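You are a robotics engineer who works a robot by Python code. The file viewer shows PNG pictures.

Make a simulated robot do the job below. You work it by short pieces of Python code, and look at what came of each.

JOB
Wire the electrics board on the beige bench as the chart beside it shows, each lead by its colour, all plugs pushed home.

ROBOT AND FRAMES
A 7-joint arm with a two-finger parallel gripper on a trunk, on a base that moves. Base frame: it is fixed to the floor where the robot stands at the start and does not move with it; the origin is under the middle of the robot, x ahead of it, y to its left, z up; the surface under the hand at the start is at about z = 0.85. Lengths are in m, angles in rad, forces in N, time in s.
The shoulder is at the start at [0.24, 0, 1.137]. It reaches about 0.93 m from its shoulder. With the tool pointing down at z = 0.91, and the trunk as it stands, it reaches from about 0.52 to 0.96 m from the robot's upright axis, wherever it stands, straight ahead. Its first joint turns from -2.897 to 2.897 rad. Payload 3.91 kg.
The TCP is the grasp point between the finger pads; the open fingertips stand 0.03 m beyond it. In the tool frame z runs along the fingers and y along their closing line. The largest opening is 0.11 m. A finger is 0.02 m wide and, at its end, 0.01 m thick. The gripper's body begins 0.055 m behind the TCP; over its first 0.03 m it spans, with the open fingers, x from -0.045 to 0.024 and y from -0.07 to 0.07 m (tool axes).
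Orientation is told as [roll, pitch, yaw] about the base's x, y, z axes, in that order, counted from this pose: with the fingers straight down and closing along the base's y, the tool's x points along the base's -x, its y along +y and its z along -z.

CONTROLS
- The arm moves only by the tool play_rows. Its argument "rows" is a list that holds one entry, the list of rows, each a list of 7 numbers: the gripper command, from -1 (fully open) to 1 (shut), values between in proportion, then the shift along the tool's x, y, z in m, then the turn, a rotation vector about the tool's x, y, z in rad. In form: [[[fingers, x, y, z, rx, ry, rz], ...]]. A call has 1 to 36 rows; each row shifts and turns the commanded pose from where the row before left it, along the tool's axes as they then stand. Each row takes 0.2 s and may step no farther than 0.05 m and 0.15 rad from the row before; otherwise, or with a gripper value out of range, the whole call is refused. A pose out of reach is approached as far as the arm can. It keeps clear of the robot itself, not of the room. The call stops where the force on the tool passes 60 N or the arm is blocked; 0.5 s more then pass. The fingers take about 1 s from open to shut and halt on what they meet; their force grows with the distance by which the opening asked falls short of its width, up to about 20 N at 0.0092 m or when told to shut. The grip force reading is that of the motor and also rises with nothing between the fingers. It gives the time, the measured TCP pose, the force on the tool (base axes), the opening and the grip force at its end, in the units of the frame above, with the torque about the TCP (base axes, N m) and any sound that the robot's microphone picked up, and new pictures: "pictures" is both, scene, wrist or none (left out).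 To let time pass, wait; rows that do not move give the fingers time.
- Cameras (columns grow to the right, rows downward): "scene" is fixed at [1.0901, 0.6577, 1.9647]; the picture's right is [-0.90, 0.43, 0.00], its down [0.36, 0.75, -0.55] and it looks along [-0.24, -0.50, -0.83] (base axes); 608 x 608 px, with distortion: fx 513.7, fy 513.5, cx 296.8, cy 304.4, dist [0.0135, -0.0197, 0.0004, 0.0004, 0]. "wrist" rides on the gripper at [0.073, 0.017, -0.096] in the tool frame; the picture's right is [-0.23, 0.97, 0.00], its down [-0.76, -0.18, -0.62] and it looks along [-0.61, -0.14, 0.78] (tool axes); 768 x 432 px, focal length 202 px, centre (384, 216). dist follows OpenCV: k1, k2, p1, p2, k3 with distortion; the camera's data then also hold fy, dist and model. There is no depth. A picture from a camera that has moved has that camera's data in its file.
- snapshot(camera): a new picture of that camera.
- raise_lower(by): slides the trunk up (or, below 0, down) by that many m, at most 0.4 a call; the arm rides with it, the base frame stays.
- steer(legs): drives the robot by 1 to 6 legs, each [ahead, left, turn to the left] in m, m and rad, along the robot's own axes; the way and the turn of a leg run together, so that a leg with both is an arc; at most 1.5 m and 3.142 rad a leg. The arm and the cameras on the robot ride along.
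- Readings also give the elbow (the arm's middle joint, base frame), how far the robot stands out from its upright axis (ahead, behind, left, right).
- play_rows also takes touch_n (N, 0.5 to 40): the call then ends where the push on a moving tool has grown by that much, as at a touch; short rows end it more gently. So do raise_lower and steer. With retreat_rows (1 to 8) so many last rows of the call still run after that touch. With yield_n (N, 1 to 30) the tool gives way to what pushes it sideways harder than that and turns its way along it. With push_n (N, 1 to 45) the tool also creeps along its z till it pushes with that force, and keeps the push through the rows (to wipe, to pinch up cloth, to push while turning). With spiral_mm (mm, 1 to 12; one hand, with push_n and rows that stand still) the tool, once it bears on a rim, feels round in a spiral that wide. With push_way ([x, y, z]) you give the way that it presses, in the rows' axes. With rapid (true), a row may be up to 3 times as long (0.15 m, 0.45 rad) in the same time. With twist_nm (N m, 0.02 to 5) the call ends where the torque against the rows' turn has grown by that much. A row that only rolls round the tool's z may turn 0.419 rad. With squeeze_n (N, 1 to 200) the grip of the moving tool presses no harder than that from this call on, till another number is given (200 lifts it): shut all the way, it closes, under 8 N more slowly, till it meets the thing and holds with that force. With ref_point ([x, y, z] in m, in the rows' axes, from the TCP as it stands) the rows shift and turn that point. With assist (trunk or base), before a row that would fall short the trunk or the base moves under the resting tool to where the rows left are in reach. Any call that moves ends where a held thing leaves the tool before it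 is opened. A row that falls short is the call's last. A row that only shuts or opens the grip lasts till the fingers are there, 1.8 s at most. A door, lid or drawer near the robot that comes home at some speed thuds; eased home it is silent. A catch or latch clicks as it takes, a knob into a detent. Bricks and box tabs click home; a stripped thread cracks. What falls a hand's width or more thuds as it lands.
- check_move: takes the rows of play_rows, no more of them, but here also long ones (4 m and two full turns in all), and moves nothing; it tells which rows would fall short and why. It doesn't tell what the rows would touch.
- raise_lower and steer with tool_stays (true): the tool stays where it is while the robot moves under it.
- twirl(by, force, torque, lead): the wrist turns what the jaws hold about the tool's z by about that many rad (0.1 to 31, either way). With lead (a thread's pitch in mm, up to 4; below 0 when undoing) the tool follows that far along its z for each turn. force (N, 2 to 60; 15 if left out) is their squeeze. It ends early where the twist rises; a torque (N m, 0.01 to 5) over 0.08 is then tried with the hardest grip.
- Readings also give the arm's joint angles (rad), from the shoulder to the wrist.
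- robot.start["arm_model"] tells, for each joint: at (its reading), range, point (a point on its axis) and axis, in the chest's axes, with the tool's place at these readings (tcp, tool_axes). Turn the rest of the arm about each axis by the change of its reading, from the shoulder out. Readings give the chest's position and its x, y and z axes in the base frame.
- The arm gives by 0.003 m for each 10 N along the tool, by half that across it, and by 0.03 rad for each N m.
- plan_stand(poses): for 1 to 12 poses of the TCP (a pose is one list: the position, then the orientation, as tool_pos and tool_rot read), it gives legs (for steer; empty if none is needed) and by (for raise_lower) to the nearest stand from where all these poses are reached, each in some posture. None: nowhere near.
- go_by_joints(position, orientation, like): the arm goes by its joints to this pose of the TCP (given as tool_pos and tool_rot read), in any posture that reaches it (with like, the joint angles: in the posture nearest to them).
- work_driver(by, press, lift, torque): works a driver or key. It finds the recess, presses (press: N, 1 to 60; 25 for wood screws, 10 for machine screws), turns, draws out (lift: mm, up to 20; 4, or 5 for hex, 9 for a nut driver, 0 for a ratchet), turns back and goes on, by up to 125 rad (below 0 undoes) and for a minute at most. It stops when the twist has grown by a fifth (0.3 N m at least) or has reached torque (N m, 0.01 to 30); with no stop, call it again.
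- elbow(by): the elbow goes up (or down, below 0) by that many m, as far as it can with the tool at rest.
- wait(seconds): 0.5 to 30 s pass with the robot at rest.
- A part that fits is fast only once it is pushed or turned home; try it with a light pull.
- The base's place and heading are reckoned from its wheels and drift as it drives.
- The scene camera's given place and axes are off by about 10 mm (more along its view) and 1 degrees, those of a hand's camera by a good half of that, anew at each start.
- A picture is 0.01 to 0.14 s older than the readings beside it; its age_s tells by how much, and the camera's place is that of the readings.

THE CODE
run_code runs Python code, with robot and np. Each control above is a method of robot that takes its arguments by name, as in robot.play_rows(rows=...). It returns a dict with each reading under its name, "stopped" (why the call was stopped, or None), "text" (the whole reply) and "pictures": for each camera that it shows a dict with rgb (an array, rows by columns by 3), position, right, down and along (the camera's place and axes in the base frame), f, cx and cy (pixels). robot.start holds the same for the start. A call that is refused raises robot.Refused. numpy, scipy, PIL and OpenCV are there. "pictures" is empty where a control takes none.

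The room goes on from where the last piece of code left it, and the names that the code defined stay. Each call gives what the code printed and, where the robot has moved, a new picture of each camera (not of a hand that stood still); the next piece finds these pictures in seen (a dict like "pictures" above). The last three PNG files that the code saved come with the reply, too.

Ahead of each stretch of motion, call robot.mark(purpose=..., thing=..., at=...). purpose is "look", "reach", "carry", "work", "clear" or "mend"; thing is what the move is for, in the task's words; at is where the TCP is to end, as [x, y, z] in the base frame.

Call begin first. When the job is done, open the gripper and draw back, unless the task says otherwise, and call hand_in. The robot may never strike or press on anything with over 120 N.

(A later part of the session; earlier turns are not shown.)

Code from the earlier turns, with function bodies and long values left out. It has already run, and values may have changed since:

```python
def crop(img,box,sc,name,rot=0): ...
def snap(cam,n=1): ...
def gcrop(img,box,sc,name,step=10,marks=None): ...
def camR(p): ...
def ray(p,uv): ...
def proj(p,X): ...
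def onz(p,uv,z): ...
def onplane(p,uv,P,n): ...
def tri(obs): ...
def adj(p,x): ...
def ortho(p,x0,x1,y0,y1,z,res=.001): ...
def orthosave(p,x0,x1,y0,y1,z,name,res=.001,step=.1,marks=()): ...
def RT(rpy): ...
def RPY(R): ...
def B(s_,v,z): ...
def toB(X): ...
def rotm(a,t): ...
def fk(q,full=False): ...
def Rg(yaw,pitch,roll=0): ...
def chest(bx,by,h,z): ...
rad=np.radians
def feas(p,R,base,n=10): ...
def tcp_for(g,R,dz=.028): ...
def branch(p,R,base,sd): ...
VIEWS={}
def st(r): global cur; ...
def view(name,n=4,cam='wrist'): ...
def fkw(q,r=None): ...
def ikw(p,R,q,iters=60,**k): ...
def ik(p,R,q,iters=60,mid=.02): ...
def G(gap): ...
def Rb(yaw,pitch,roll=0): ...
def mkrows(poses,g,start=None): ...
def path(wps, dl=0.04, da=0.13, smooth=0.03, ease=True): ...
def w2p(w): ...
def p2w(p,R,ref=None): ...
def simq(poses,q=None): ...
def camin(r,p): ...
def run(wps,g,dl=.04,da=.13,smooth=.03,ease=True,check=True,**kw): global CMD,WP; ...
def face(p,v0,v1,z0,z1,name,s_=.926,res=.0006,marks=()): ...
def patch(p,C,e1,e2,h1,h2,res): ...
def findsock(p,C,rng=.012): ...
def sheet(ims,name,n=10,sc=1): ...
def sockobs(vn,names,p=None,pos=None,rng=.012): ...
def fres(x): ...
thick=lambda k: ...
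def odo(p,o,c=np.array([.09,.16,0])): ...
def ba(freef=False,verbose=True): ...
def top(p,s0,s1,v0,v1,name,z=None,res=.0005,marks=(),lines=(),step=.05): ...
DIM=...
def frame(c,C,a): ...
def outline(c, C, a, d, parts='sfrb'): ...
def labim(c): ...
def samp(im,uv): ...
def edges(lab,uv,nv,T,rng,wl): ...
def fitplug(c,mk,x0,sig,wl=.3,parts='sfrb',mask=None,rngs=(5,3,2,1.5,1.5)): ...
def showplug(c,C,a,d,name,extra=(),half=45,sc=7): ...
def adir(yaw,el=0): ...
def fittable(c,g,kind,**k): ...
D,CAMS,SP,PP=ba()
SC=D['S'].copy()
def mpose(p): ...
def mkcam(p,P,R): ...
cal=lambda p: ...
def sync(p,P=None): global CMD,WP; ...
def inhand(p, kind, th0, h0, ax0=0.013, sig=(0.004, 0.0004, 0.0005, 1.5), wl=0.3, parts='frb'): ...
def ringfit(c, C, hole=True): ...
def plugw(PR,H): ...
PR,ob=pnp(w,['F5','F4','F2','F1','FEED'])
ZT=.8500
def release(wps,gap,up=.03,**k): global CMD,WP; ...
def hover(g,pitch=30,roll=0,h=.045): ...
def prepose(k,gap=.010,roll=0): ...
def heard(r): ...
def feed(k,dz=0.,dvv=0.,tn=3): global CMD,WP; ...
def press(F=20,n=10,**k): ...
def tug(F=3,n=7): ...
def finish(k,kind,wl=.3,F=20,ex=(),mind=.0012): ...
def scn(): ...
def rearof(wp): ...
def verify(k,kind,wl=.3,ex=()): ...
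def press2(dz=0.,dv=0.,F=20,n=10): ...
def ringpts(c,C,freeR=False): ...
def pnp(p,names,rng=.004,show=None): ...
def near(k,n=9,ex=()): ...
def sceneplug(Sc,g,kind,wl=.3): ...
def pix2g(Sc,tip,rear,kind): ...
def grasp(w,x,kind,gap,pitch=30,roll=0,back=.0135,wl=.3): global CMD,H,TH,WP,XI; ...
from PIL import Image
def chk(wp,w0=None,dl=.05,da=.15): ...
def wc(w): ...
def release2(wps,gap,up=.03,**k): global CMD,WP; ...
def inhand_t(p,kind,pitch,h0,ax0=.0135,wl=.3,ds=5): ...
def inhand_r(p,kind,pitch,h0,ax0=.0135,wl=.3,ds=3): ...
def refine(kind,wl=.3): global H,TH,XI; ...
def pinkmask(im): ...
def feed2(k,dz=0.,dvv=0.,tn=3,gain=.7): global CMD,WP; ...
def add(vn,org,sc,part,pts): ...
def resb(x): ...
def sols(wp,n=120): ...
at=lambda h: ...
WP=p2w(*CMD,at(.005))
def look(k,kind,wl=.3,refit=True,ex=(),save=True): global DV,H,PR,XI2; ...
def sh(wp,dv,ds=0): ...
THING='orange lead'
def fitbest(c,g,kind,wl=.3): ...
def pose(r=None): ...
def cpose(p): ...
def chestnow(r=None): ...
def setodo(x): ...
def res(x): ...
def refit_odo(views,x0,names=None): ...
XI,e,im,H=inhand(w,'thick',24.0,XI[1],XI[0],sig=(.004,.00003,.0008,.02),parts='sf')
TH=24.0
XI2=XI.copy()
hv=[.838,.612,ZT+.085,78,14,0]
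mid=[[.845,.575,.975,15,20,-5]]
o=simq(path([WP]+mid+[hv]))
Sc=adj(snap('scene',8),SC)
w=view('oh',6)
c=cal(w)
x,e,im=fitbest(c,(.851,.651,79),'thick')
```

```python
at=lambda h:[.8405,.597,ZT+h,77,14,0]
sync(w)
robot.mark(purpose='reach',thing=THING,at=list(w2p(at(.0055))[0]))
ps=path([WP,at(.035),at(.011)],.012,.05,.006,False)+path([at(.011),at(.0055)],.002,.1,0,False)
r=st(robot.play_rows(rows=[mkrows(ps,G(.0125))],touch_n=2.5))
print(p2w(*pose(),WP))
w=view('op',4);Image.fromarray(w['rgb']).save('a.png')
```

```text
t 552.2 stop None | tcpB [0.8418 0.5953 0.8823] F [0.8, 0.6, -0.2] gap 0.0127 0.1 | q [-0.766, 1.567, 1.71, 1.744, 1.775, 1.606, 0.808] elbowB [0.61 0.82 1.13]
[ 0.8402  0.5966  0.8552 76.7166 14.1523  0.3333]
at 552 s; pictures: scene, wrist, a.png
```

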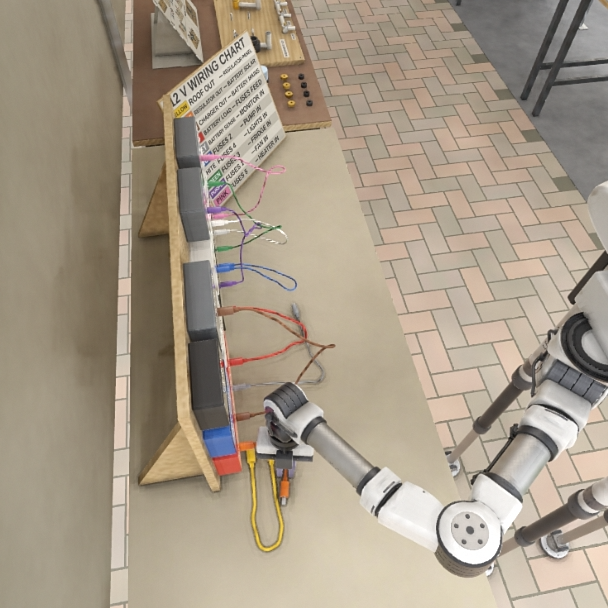

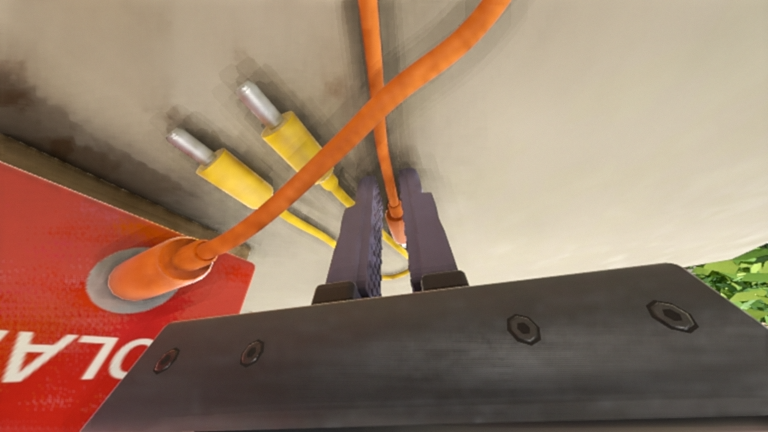

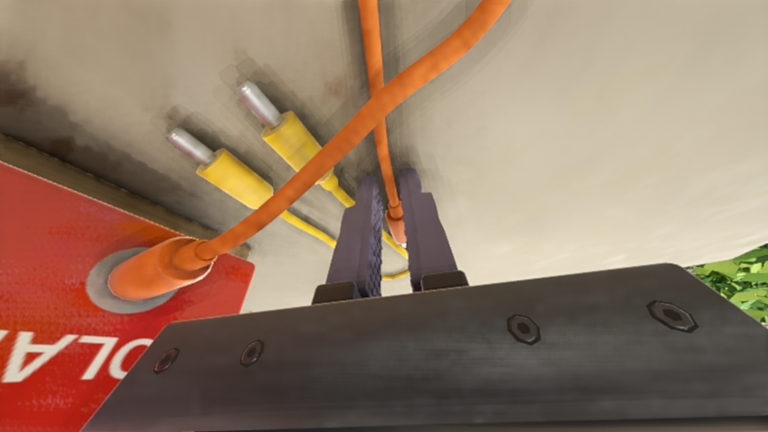

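```python
r=st(robot.play_rows(rows=[[[1,0,0,0,0,0,0]]]))
CMD=pose();WP=p2w(*CMD,WP)
m=[.812,.600,ZT+.0075,80,14,0];e_=[.780,.606,ZT+.006,84,14,0]
robot.mark(purpose='carry',thing=THING,at=list(w2p(e_)[0]))
r=run([m,e_],1,dl=.007,smooth=0,ease=False)
w=view('op2',4);c=cal(w)
Sc=adj(snap('scene',8),SC)
top(Sc,0.6,.96,0.4,0.8,'a.png',res=0.0005,step=.05,z=ZT+.008)
```

```text
t 553.0 stop None | tcpB [0.8416 0.5954 0.8823] F [0.3, -0.1, 0.1] gap 0.0045 20.1 | q [-0.771, 1.567, 1.712, 1.751, 1.782, 1.6, 0.803] elbowB [0.61 0.82 1.13]
t 555.4 stop None | tcpB [0.7825 0.6053 0.8843] F [-0.8, 0.7, -0.6] gap 0.0045 20.0 | q [-0.876, 1.573, 1.716, 1.948, 1.756, 1.637, 0.59] elbowB [0.58 0.85 1.13]
err mm [0.2 0.6 1.1] mrad [-4.  1. -1.]
at 555 s; pictures: scene, wrist, a.png
```

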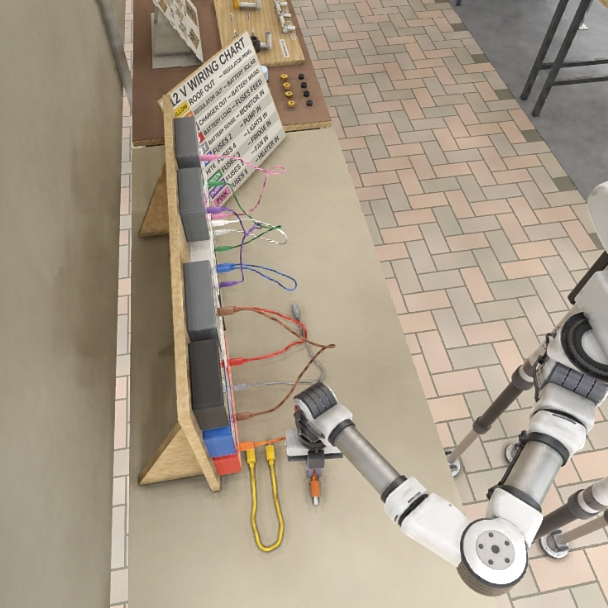

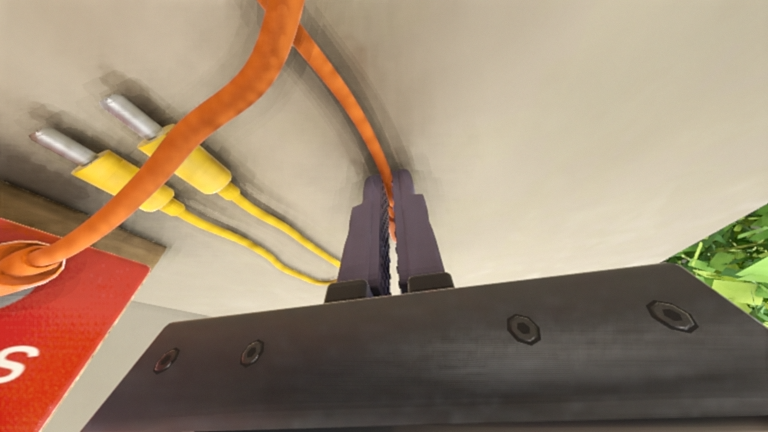

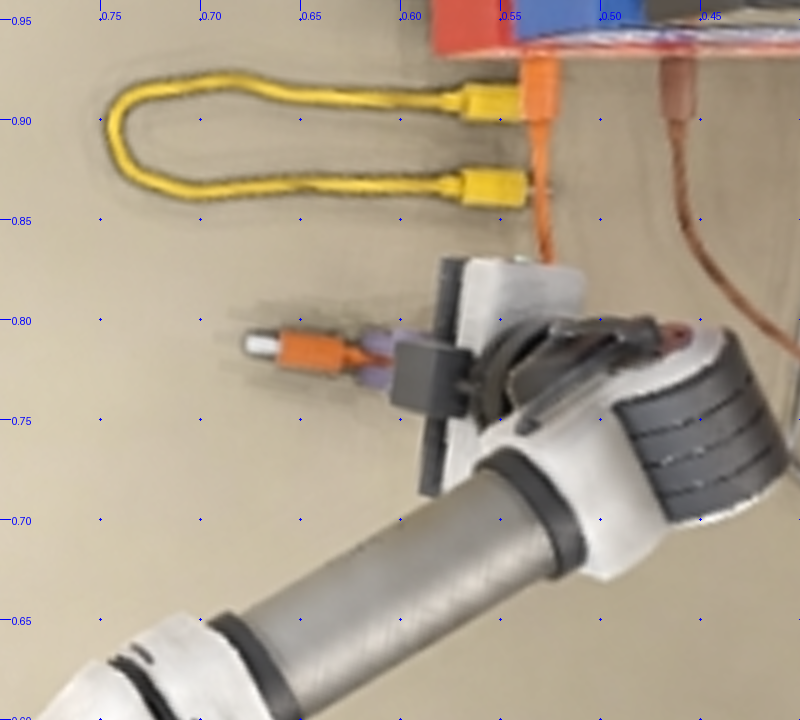

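```python
g=(.785,.657,85)
hv=hover(g,25,0,.05)
robot.mark(purpose='reach',thing=THING,at=list(w2p(hv)[0]))
r=release2([hv],.028,up=.025,dl=.02,smooth=.008)
w=view('oh2',6);c=cal(w)
Sc=adj(snap('scene',8),SC)
top(Sc,0.6,.96,0.4,0.8,'b.png',res=0.0005,step=.05,z=ZT+.008)
x,e,im=fitbest(c,g,'thick');print(x,e)
sheet([im],'a.png')
```

```text
t 557.9 stop None | tcpB [0.786  0.6321 0.9238] F [-0.1, 0.4, -0.3] gap 0.0279 0.0 | q [-0.836, 1.728, 1.763, 1.951, 1.724, 1.714, 0.552] elbowB [0.59 0.84 1.19]
[ 0.7873  0.6593 79.3745] 0.059388009477945314
at 558 s; pictures: scene, wrist, b.png, a.png
```

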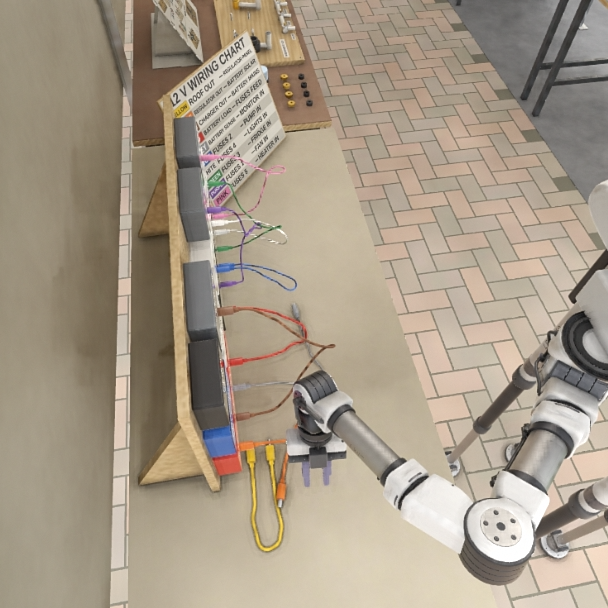

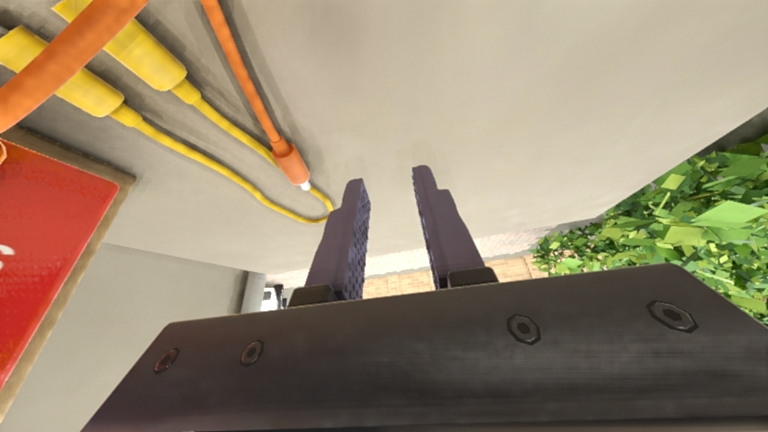

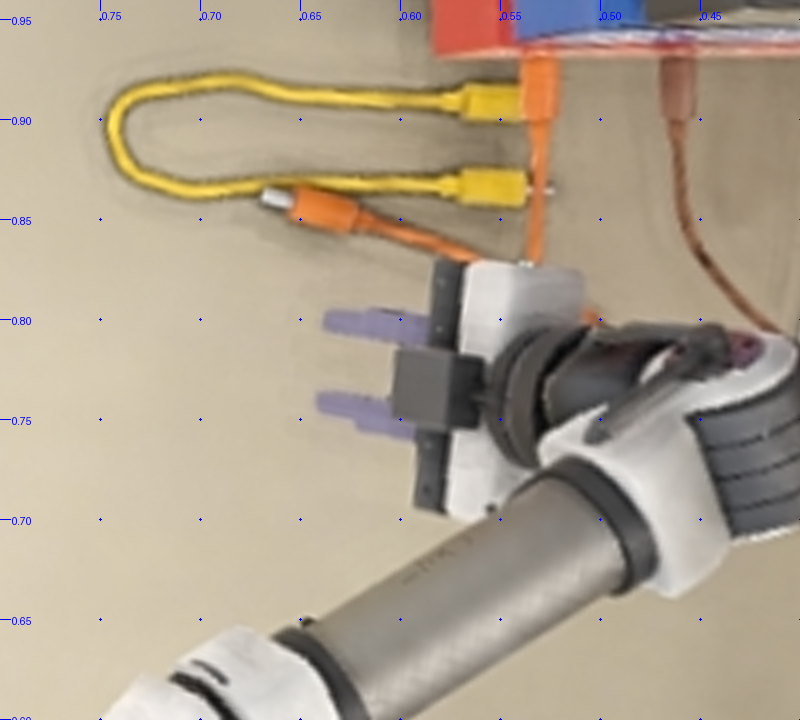

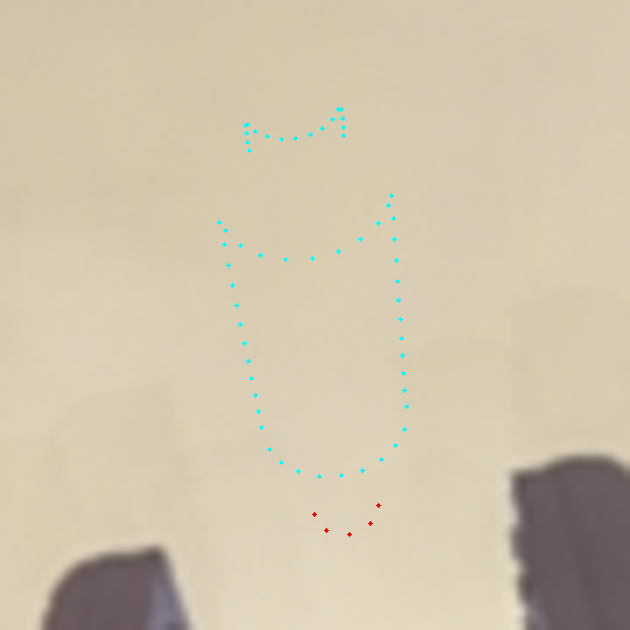

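```python
x,e,im=fitbest(c,(.859,.652,75),'thick');print(x,e)
top(c,.78,.94,.52,.76,'b.png',res=.00025,step=.02,z=ZT+.003)
sheet([im],'a.png')
xo=x.copy()
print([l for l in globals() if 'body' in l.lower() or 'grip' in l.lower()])
```

```text
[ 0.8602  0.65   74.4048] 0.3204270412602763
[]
at 558 s; pictures: b.png, a.png
```

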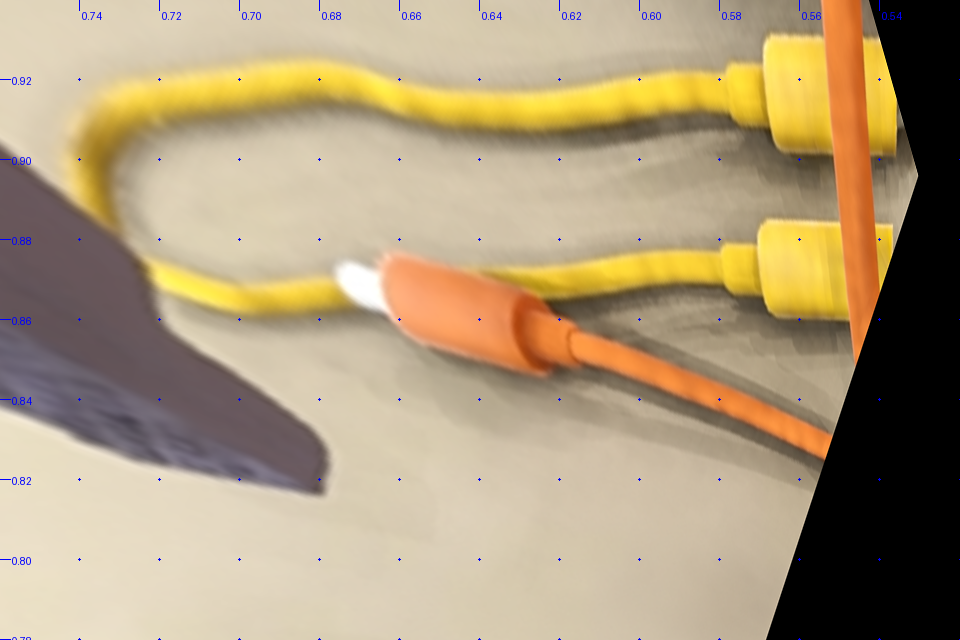

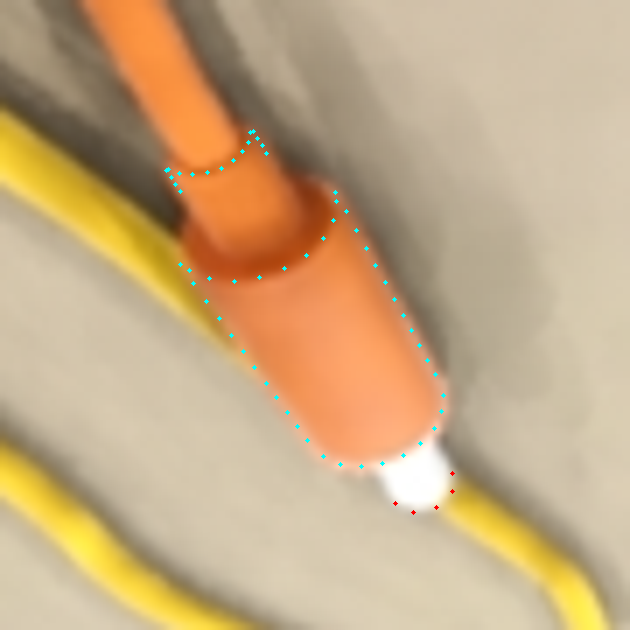

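```python
sync(w)
a=[.841,.595,ZT+.045,80,8,0];b=[.841,.595,ZT+.012,80,8,0];c_=[.841,.595,ZT+.0043,80,8,0];d_=[.8555,.595,ZT+.0043,80,8,0]
robot.mark(purpose='mend',thing=THING,at=list(w2p(d_)[0]))
r=run([a,b],G(.02),dl=.02,da=.1,smooth=.012)
ps=path([b,c_],.003,.1,0,False)
r=st(robot.play_rows(rows=[mkrows(ps,G(.02))],touch_n=2.5));print(p2w(*pose(),WP))
if not r['stopped']:
    CMD=ps[-1];WP=np.array(c_)
    r=run([d_],lambda i,n:G(.02+.022*(i+1)/n),dl=.003,smooth=0,ease=False,touch_n=3)
w=view('ow',6);c=cal(w)
x,e,im=fitbest(c,xo,'thick');print(x,e)
top(c,.78,.94,.52,.76,'b.png',res=.00025,step=.02,z=ZT+.003)
sheet([im],'a.png')
```

```text
t 559.5 stop None | tcpB [0.8443 0.5963 0.8917] F [-0.8, 0.7, -0.8] gap 0.0199 0.1 | q [-0.801, 1.59, 1.705, 1.724, 1.667, 1.531, 0.813] elbowB [0.6  0.83 1.14]
err mm [ 1.  -0.3  2. ] mrad [-3.  6. -3.]
t 560.5 stop None | tcpB [0.8434 0.5962 0.885 ] F [0.3, 0.3, 0.3] gap 0.0199 0.0 | q [-0.799, 1.583, 1.716, 1.723, 1.677, 1.522, 0.812] elbowB [0.6  0.83 1.14]
[ 0.8409  0.5945  0.8573 79.8075  7.9069  0.1703]
t 561.8 stop None | tcpB [0.8574 0.5976 0.883 ] F [0.3, 0.4, 0.4] gap 0.0417 0.1 | q [-0.775, 1.58, 1.716, 1.669, 1.679, 1.515, 0.84] elbowB [0.61 0.83 1.14]
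err mm [-0.5  1.   1. ] mrad [-3. -1. -2.]
[ 0.8602  0.6498 73.4115] 0.357546291586361
at 562 s; pictures: scene, wrist, b.png, a.png
```

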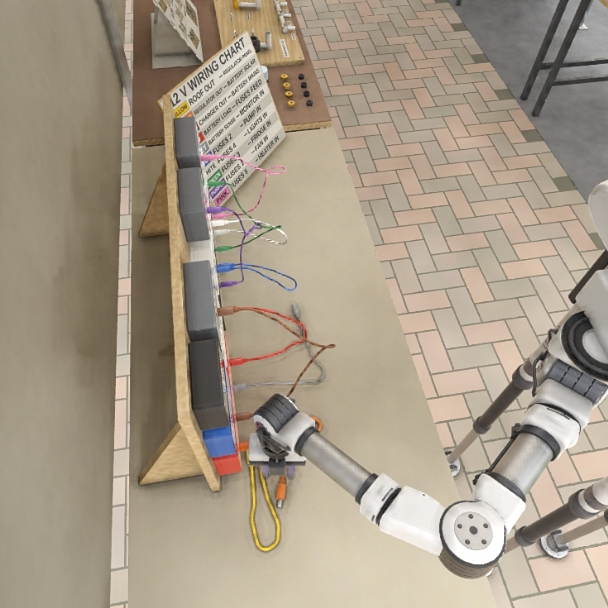

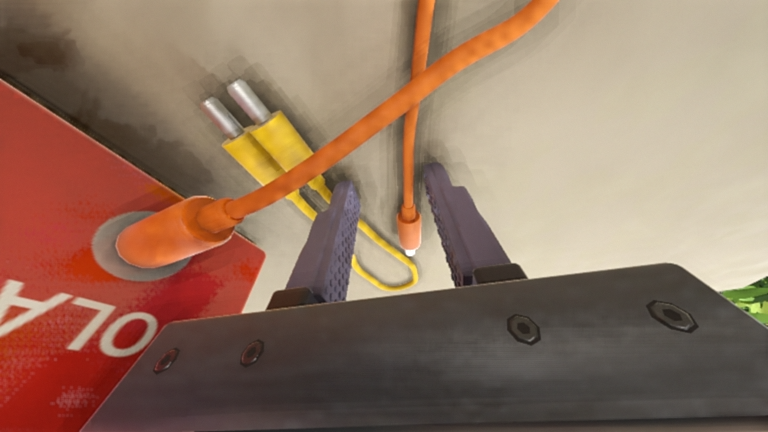

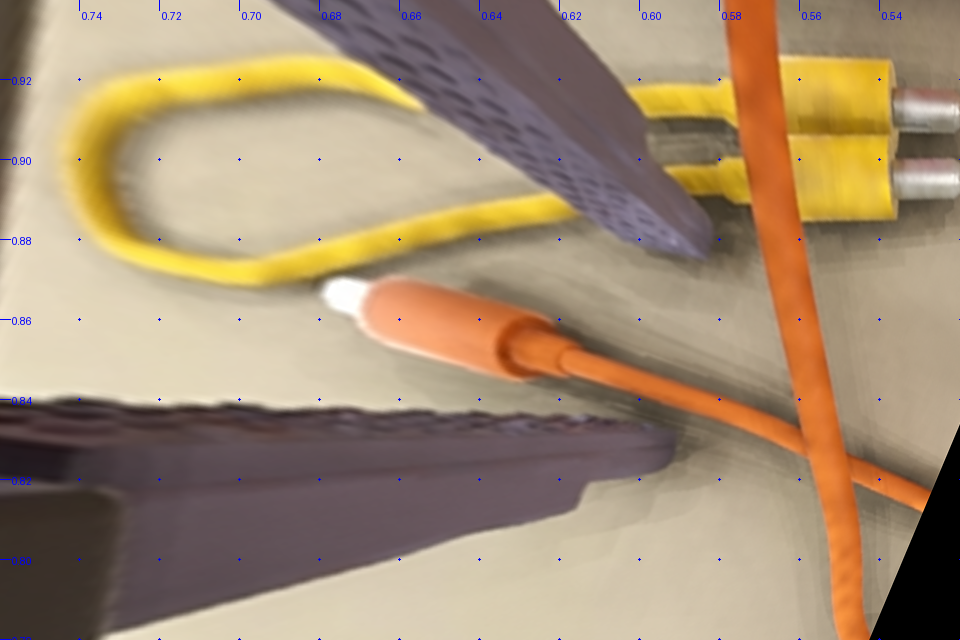

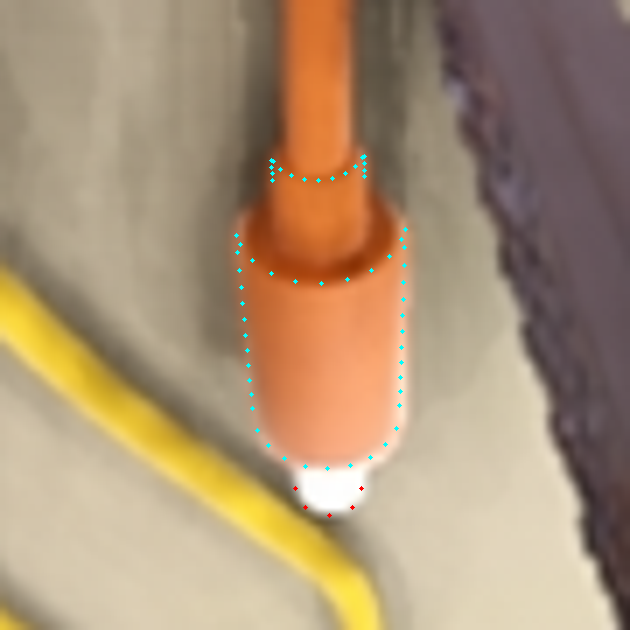

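```python
sync(w)
def grasp_low(x,kind,gap,pitch,back,g0,wl=.3,dl=.005):
    global CMD,WP,H,XI,TH
    gp=toB(B(x[0],x[1],0)-adir(x[2])*back);yaw=x[2]+360*round((WP[3]-x[2])/360)
    ht=.002*np.cos(rad(pitch))+.0095*np.sin(rad(pitch));at=lambda h:[gp[0],gp[1],ZT+h,yaw,pitch,0]
    robot.mark(purpose='reach',thing=THING,at=list(w2p(at(ht))[0]))
    p1=path([WP,at(ht+.0015)],dl,.04,0,False);p2=path([at(ht+.0015),at(ht-.005)],.001,.1,0,False)
    gs=[G(g0+(gap-g0)*min(1,(i+1)/(len(p1)-1))) for i in range(len(p1))]+[G(gap)]*len(p2)
    r=st(robot.play_rows(rows=[mkrows(p1+p2,gs)],touch_n=2.5))
    W_=p2w(*pose(),WP);z=W_[2]-ZT;print('tip',W_,'expected',np.round(at(ht),4))
    if abs(z-ht)>.003 or np.linalg.norm(W_[:2]-gp[:2])>.003:print('ODD',r['text']);CMD=pose();WP=p2w(*CMD,WP);return None
    r=st(robot.play_rows(rows=[[[1,0,0,0,0,0,0]]]))
    w=view('g%d'%len(VIEWS));sync(w);TH=WP[4]
    XI,e,im,H=inhand(w,kind,TH,DIM[kind]['r']-ht+.0001,back,sig=(.004,.00003,.0003,.3),wl=wl);print('inhand',XI,round(e,2),'WP',WP)
    sheet([im],'a.png');return w
w=grasp_low((x+xo)/2,'thick',.023,27,.016,.042)
if w is not None: refine('thick')
```

```text
t 565.1 stop stopped in row 14: the force on the tool changed by as much as was asked; the commanded pose now lies on the row's line, as far along as the tool got | tcpB [0.8555 0.627  0.8811] F [-0.1, 0.1, 0.4] gap 0.0227 0.1 | q [-0.71, 1.677, 1.861, 1.731, 1.854, 1.595, 0.799] elbowB [0.62 0.81 1.17]
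tip [ 0.8559  0.6338  0.8561 74.1321 26.9291  0.1532] expected [ 0.8558  0.6346  0.8561 73.9082 27.      0.    ]
t 565.6 stop None | tcpB [0.8556 0.6271 0.8811] F [0.5, 0.0, 0.7] gap 0.0157 19.6 | q [-0.71, 1.677, 1.861, 1.731, 1.854, 1.595, 0.799] elbowB [0.62 0.81 1.17]
inhand [ 0.0169  0.0022 -0.0003 26.7805] 0.43 WP [ 0.8558  0.6335  0.8561 74.1249 26.9397  0.2081]
rest-fit [ 0.0168  0.0023 -0.0003 26.4741] 0.4
XI [ 0.0169  0.0023 -0.0003 26.5768] TH 26.697747657019846
at 566 s; pictures: scene, wrist, a.png
```

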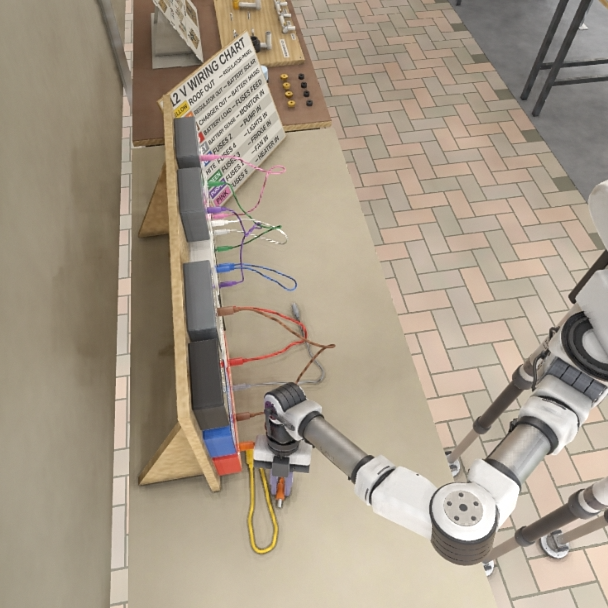

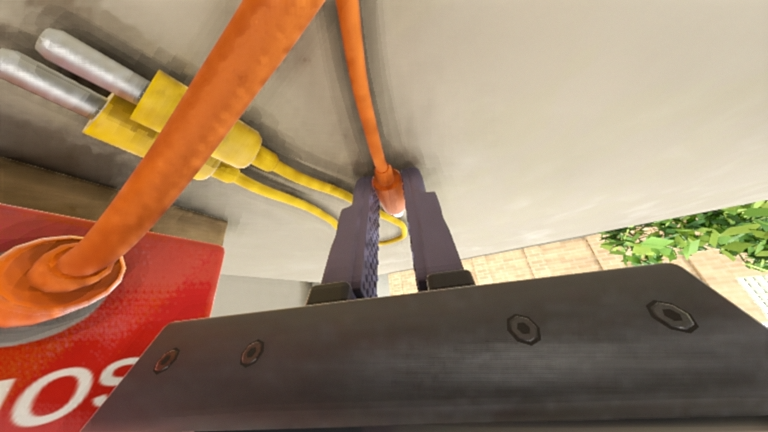

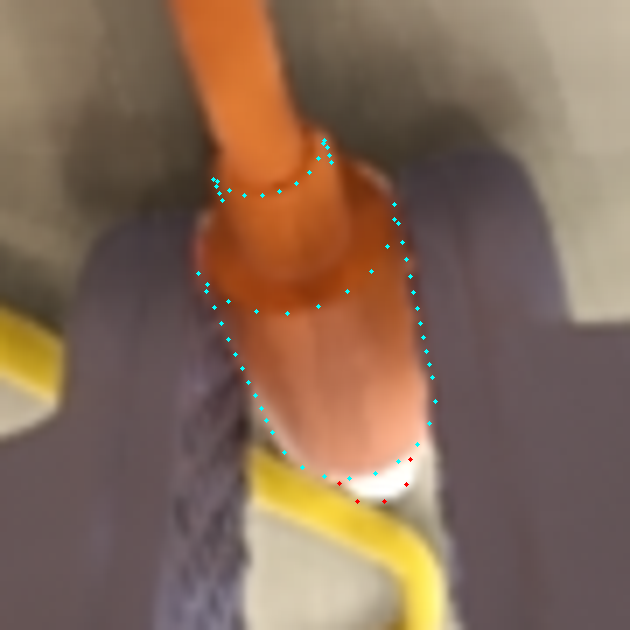

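```python
RO=-12
pre=prepose('REGOUT',roll=RO);print(pre, toB(w2p(pre)[1][:,2]))
wp=[[.835,.632,.875,70,TH,0],[.775,.615,.91,50,TH,0],[.745,.57,.97,20,TH,-5],[.79,.51,1.03,3,TH,RO],[.86,pre[1],pre[2],0,TH,RO]]
robot.mark(purpose='carry',thing=THING,at=list(w2p(pre)[0]))
r=run(wp,1,dl=.022,da=.11,smooth=.02)
w=look('REGOUT','thick',ex=('SENSE',))
```

```text
[np.float64(0.886835422379825), np.float64(0.4846470816768186), np.float64(1.0366920202551149), 0, np.float64(26.697747657019846), -12] [ 0.4493 -0.1857 -0.8739]
t 569.6 stop None | tcpB [0.849  0.4936 1.0605] F [0.3, 0.0, -0.6] gap 0.0157 19.9 | q [-0.871, 1.819, 1.471, 1.984, 1.665, 1.194, 1.892] elbowB [0.57 0.84 1.24]
err mm [-1.5 -1.7 -0.7] mrad [ 3.  0. -1.]
pnp d mm [ 0.4  0.2 -0.1] mrad [-2.  -0.2  0.8] {'REGOUT': (42, 0.1), 'PANEL': (72, 0.2), 'MAINS': (45, 0.4), 'MONITOR': (52, 0.4), 'SOLAR': (44, 0.2), 'LOAD': (13, 0.1), 'PUMP': (19, 0.3)}
inhand change [ 0.3 -0.  -0.1 -0.6] 0.62 | tip-socket mm [-37.5  -1.1  -1.1] shoulder [-53.5  -1.2  -1.3] axis [0.9999 0.0017 0.0124]
at 570 s; pictures: scene, wrist, a.png
```

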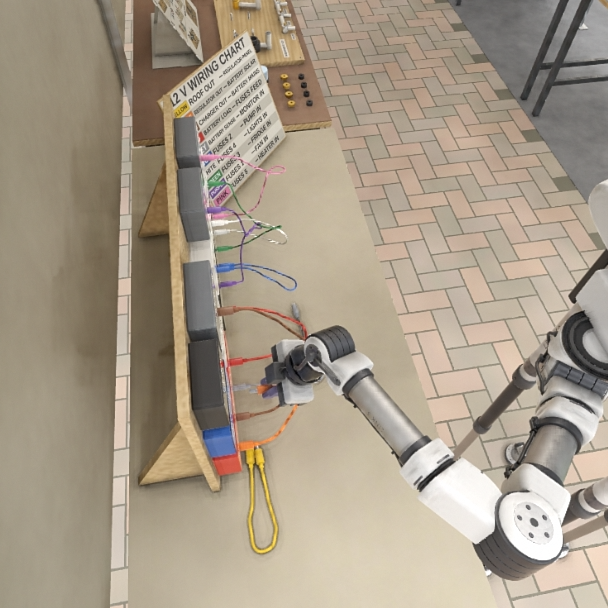

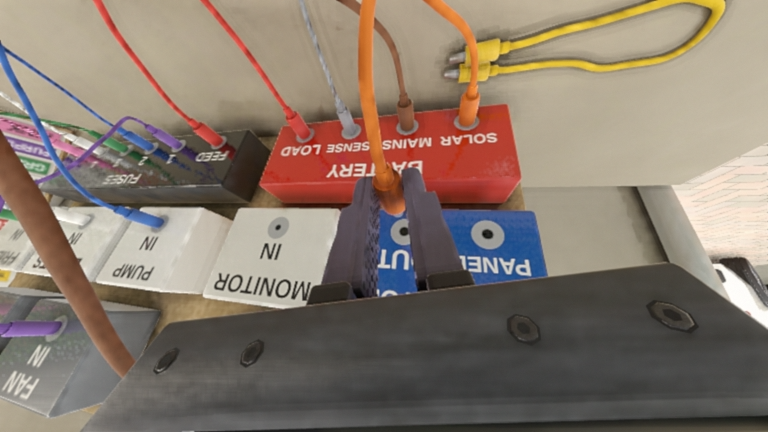

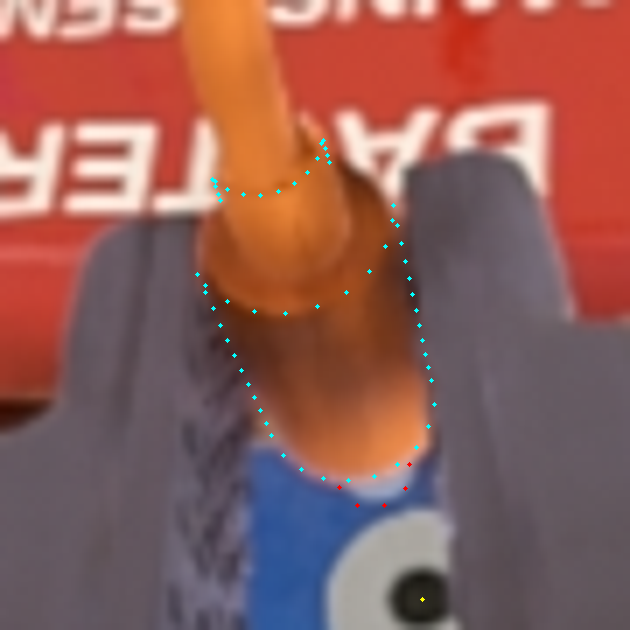

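```python
TH=(TH+XI2[3])/2
pre=prepose('REGOUT',roll=RO)
r=run([pre],1,dl=.012,da=.03,smooth=0,touch_n=5)
w=look('REGOUT','thick',ex=('SENSE',))
```

```text
t 571.2 stop None | tcpB [0.8768 0.4961 1.0616] F [0.2, 0.3, -0.1] gap 0.0158 20.3 | q [-0.831, 1.81, 1.484, 1.887, 1.653, 1.19, 1.957] elbowB [0.58 0.83 1.23]
err mm [-0.3  0.6  0.5] mrad [ 3. -6.  0.]
pnp d mm [ 0.4 -0.2  0.8] mrad [-2.1 -0.5  2.8] {'REGOUT': (29, 0.2), 'PANEL': (72, 0.2), 'MAINS': (51, 0.3), 'MONITOR': (58, 0.4), 'SOLAR': (45, 0.2), 'LOAD': (19, 0.3), 'PUMP': (27, 0.3)}
inhand change [-0.3 -0.   0.2 -1.1] 0.56 | tip-socket mm [-10.2   1.    1.2] shoulder [-26.2   0.9   0.8] axis [0.9997 0.0057 0.0219]
at 571 s; pictures: scene, wrist, a.png
```

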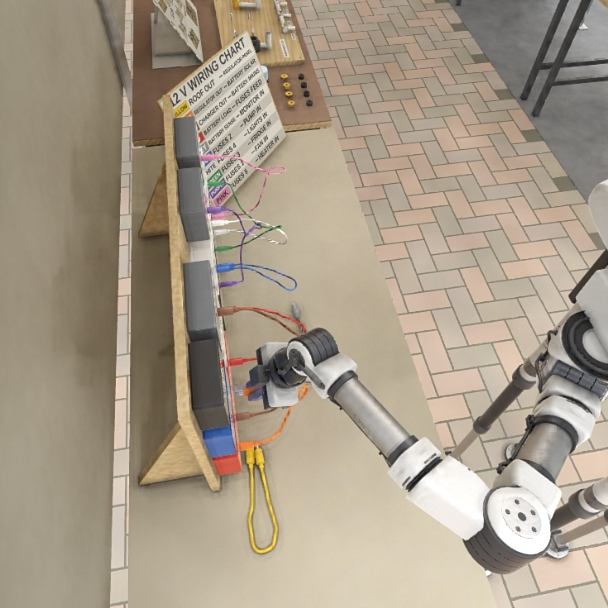

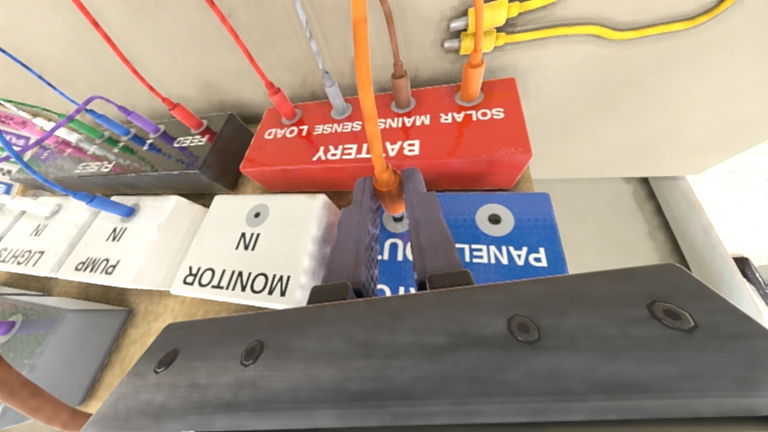

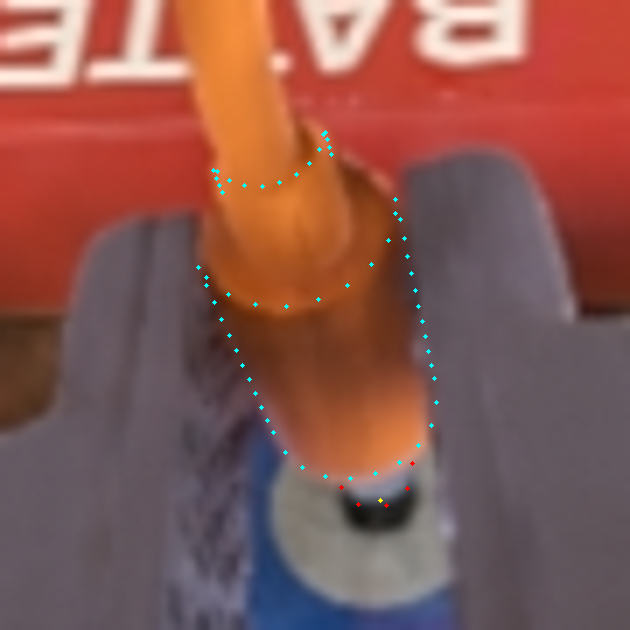

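```python
XI2,e,im,H=inhand(w,'thick',26.5,XI[1],XI[0],sig=(.0002,.00003,.0003,.01),parts='sfrb')
C,a,T=plugw(PR,H);DV=toB(T-SP['REGOUT']);print(XI2,DV*1000)
r=feed2('REGOUT',dz=-.0002,dvv=-.0002)
w=look('REGOUT','thick',ex=('SENSE',))
```

```text
[ 0.0169  0.0023 -0.0002 26.4999] [-9.8523  0.8848  0.6146]
t 574.1 stop stopped in row 11: the force on the tool changed by as much as was asked; the commanded pose now lies on the row's line, as far along as the tool got | tcpB [0.8893 0.4958 1.0626] F [-1.2, -2.2, -0.1] gap 0.0158 20.7 | q [-0.806, 1.805, 1.491, 1.834, 1.641, 1.19, 1.995] elbowB [0.59 0.83 1.23]
pnp d mm [ 0.6 -0.4 -0.6] mrad [-1.9 -1.1  0.2] {'REGOUT': (29, 0.3), 'PANEL': (72, 0.2), 'MAINS': (49, 0.3), 'MONITOR': (70, 0.4), 'SOLAR': (45, 0.2), 'LOAD': (21, 0.2), 'PUMP': (33, 0.2)}
inhand change [-0.3 -0.   0.2 -1.5] 0.55 | tip-socket mm [2.2 0.4 0.8] shoulder [-13.8   0.4   0.5] axis [0.9998 0.0012 0.0186]
at 574 s; pictures: scene, wrist, a.png
```

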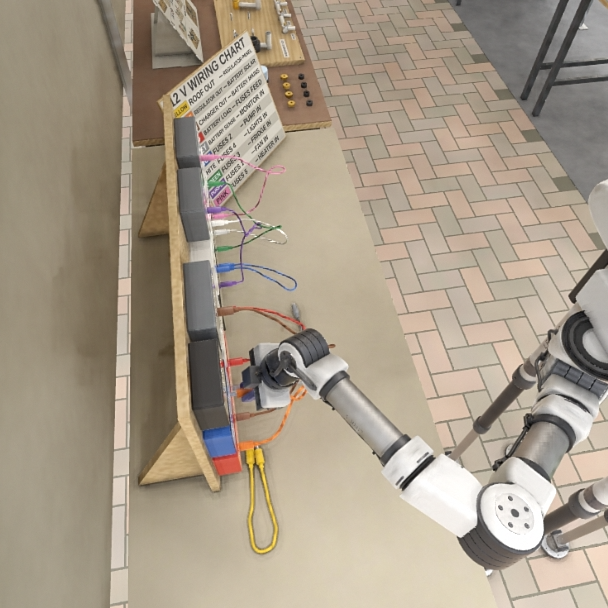

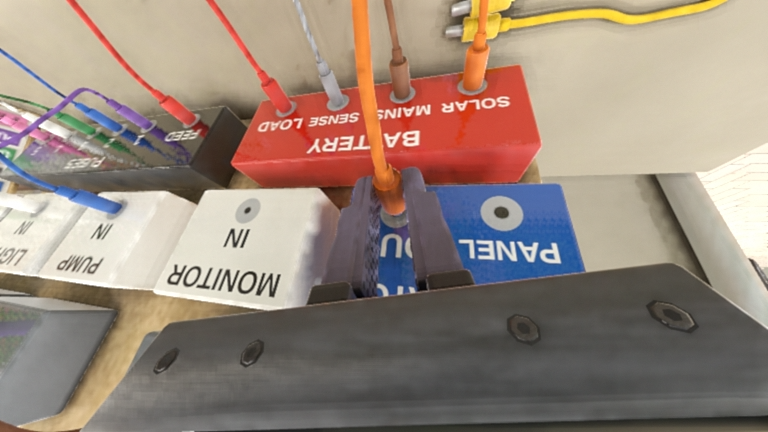

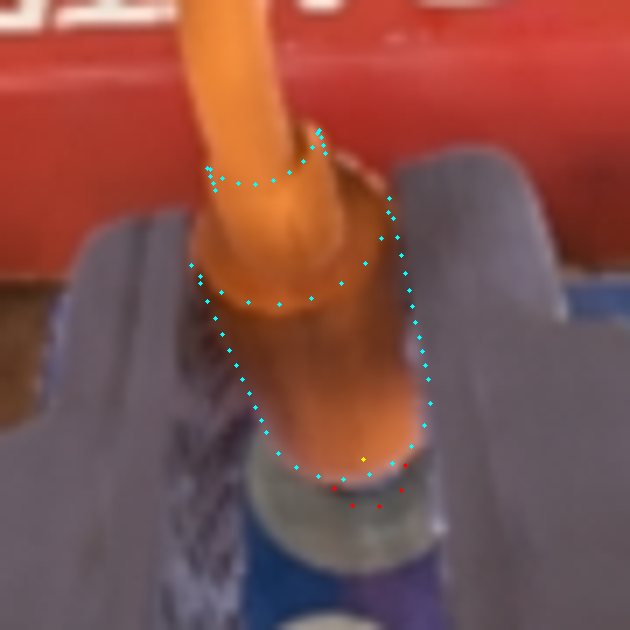

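```python
print(toB(r['contact_force']))
ok=finish('REGOUT','thick',mind=.0018,ex=('SENSE',))
```

```text
[-0.5684 -2.4407 -0.1   ]
pnp d mm [ 0.6 -0.4 -0.7] mrad [-1.8 -1.1  0.3] {'REGOUT': (28, 0.2), 'PANEL': (72, 0.2), 'MAINS': (49, 0.3), 'MONITOR': (68, 0.4), 'SOLAR': (45, 0.2), 'LOAD': (22, 0.2), 'PUMP': (31, 0.2)}
inhand change [-0.3 -0.   0.3 -1.4] 0.57 | tip-socket mm [2.2 0.5 0.7] shoulder [-13.8   0.4   0.4] axis [0.9998 0.0012 0.0182]
t 576.5 stop None | tcpB [0.9025 0.4947 1.0624] F [-18.4, 2.6, -0.7] gap 0.0158 19.9 | q [-0.775, 1.798, 1.499, 1.765, 1.618, 1.201, 2.04] elbowB [0.6  0.82 1.23]
  press: F [-18.4  -2.4  -0.7] heard snap []
pnp d mm [ 0.6  0.2 -0.3] mrad [-2.1 -3.1  1.7] {'PANEL': (72, 0.3), 'MAINS': (48, 0.4), 'MONITOR': (70, 0.4), 'SOLAR': (46, 0.2), 'LOAD': (21, 0.2), 'PUMP': (35, 0.3)}
inhand change [-0.2 -0.   0.2 -1.3] 0.54 | tip-socket mm [15.7  0.2  0.5] shoulder [-0.3  0.2  0.4] axis [ 1.     -0.0019  0.0022]
t 578.4 stop None | tcpB [0.9025 0.4959 1.0614] F [1.2, -3.5, -0.5] gap 0.0158 20.1 | q [-0.787, 1.799, 1.499, 1.791, 1.639, 1.185, 2.021] elbowB [0.59 0.82 1.23]
  pull: F [ 2.1 -3.1 -0.5] heard None
pnp d mm [0.2 0.1 0.1] mrad [-1.3  0.   1.1] {'PANEL': (72, 0.3), 'MAINS': (49, 0.3), 'MONITOR': (57, 0.5), 'SOLAR': (43, 0.2), 'LOAD': (23, 0.2), 'PUMP': (29, 0.2)}
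inhand change [-0.7 -0.   0.3 -2.9] 0.51 | tip-socket mm [14.6  0.6  1.3] shoulder [-1.4  0.5  0.6] axis [0.9988 0.0051 0.0483]
REGOUT HOLDS
at 578 s; pictures: scene, wrist, a.png
```

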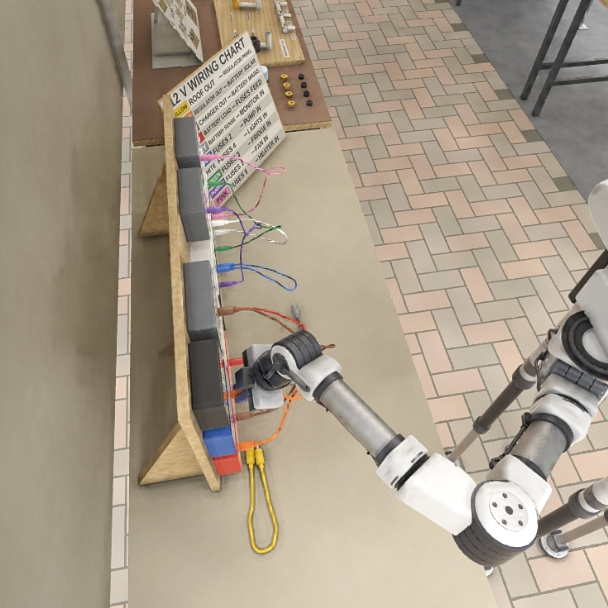

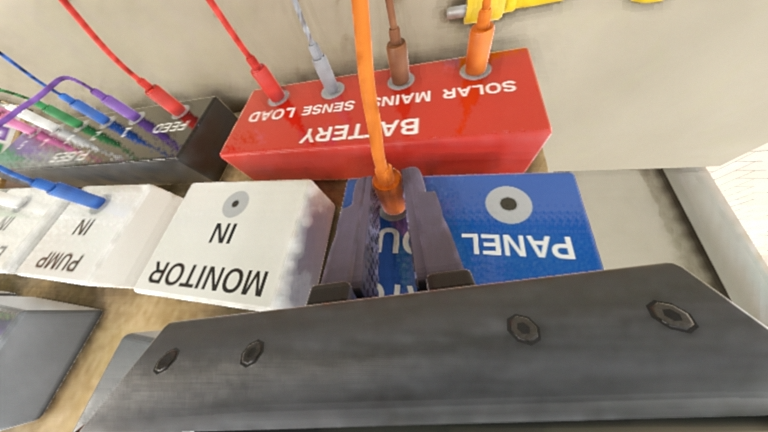

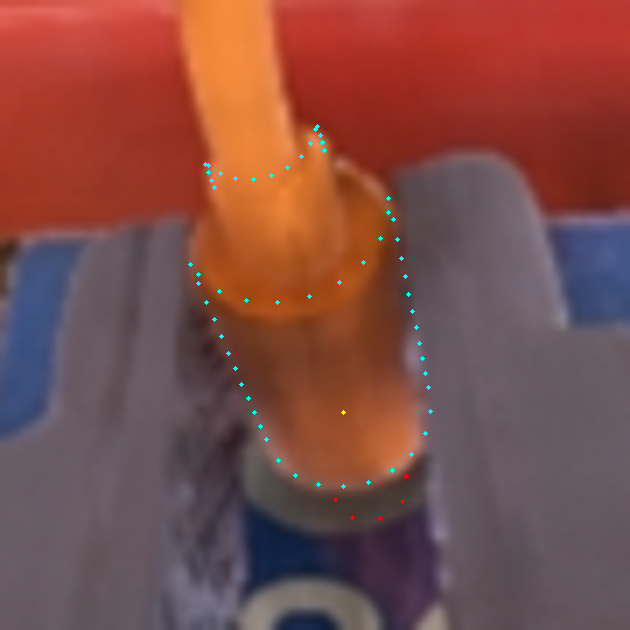

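```python
Sc=adj(snap('scene',8),SC)
top(Sc,0.62,.95,0.05,0.45,'a.png',res=0.0004,step=.05,z=ZT+.006)
g=(.7524,.1776,-80)
hv=hover(g,27,2,.05);hv[3]=-76
mid=[[.80,.50,1.14,-5,30,-5],[.70,.42,1.15,-30,32,0],[.69,.28,1.08,-60,30,0],[.735,.20,.97,-74,27,2]]
Q=simq(path([WP]+mid+[hv,[hv[0],hv[1],ZT+.007,-77,27,2]]));np.set_printoptions(linewidth=200);print(Q.round(2))
q=Q[-1,:7];print([toB(p).round(3) for p in fkw(q)[2]])
chk(mid+[hv,[hv[0],hv[1],ZT+.007,-77,27,2]])
```

```text
[[-0.81  1.81  1.46  1.84  1.64  1.22  2.01  0.    0.58  0.82  1.23]
 [-0.86  1.85  1.39  1.92  1.62  1.27  1.99  0.    0.57  0.83  1.24]
 [-0.91  1.88  1.32  2.    1.58  1.33  1.98  0.    0.56  0.84  1.26]
 [-0.95  1.9   1.23  2.06  1.55  1.39  1.97  0.    0.54  0.85  1.27]
 [-0.95  1.9   1.16  2.13  1.51  1.43  2.    0.    0.54  0.85  1.27]
 [-0.93  1.89  1.11  2.19  1.5   1.44  2.04  0.    0.55  0.85  1.27]
 [-0.9   1.88  1.07  2.25  1.48  1.45  2.08  0.    0.55  0.84  1.27]
 [-0.85  1.87  1.05  2.28  1.47  1.44  2.13  0.    0.57  0.83  1.26]
 [-0.77  1.84  1.1   2.27  1.5   1.41  2.2   0.    0.59  0.81  1.25]
 [-0.68  1.81  1.15  2.24  1.53  1.38  2.28  0.    0.61  0.79  1.24]
 [-0.59  1.78  1.21  2.2   1.55  1.34  2.37  0.    0.63  0.76  1.23]
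 [-0.5   1.74  1.27  2.14  1.58  1.31  2.48  0.    0.64  0.74  1.21]
 [-0.44  1.7   1.34  2.08  1.62  1.28  2.56  0.    0.66  0.71  1.2 ]
 [-0.38  1.66  1.41  2.01  1.66  1.24  2.65  0.    0.66  0.69  1.18]
 [-0.32  1.63  1.47  1.93  1.69  1.21  2.75  0.    0.67  0.67  1.17]
 [-0.28  1.59  1.53  1.86  1.72  1.16  2.83  0.    0.67  0.66  1.15]
 [-0.27  1.54  1.6   1.83  1.76  1.11  2.87  0.    0.67  0.66  1.13]
 [-0.26  1.5   1.66  1.8   1.81  1.05  2.89  0.    0.67  0.65  1.11]
 [-0.26  1.49  1.7   1.79  1.82  1.01  2.9   0.    0.67  0.65  1.11]]
[array([0.318, 0.596, 1.241]), array([0.318, 0.596, 1.141]), array([0.422, 0.623, 1.132]), array([0.674, 0.652, 1.106]), array([0.712, 0.539, 1.09 ]), array([0.719, 0.296, 1.064]), array([0.728, 0.265, 1.002])]
16 every row is in reach
at 578 s; pictures: scene, wrist, a.png
```

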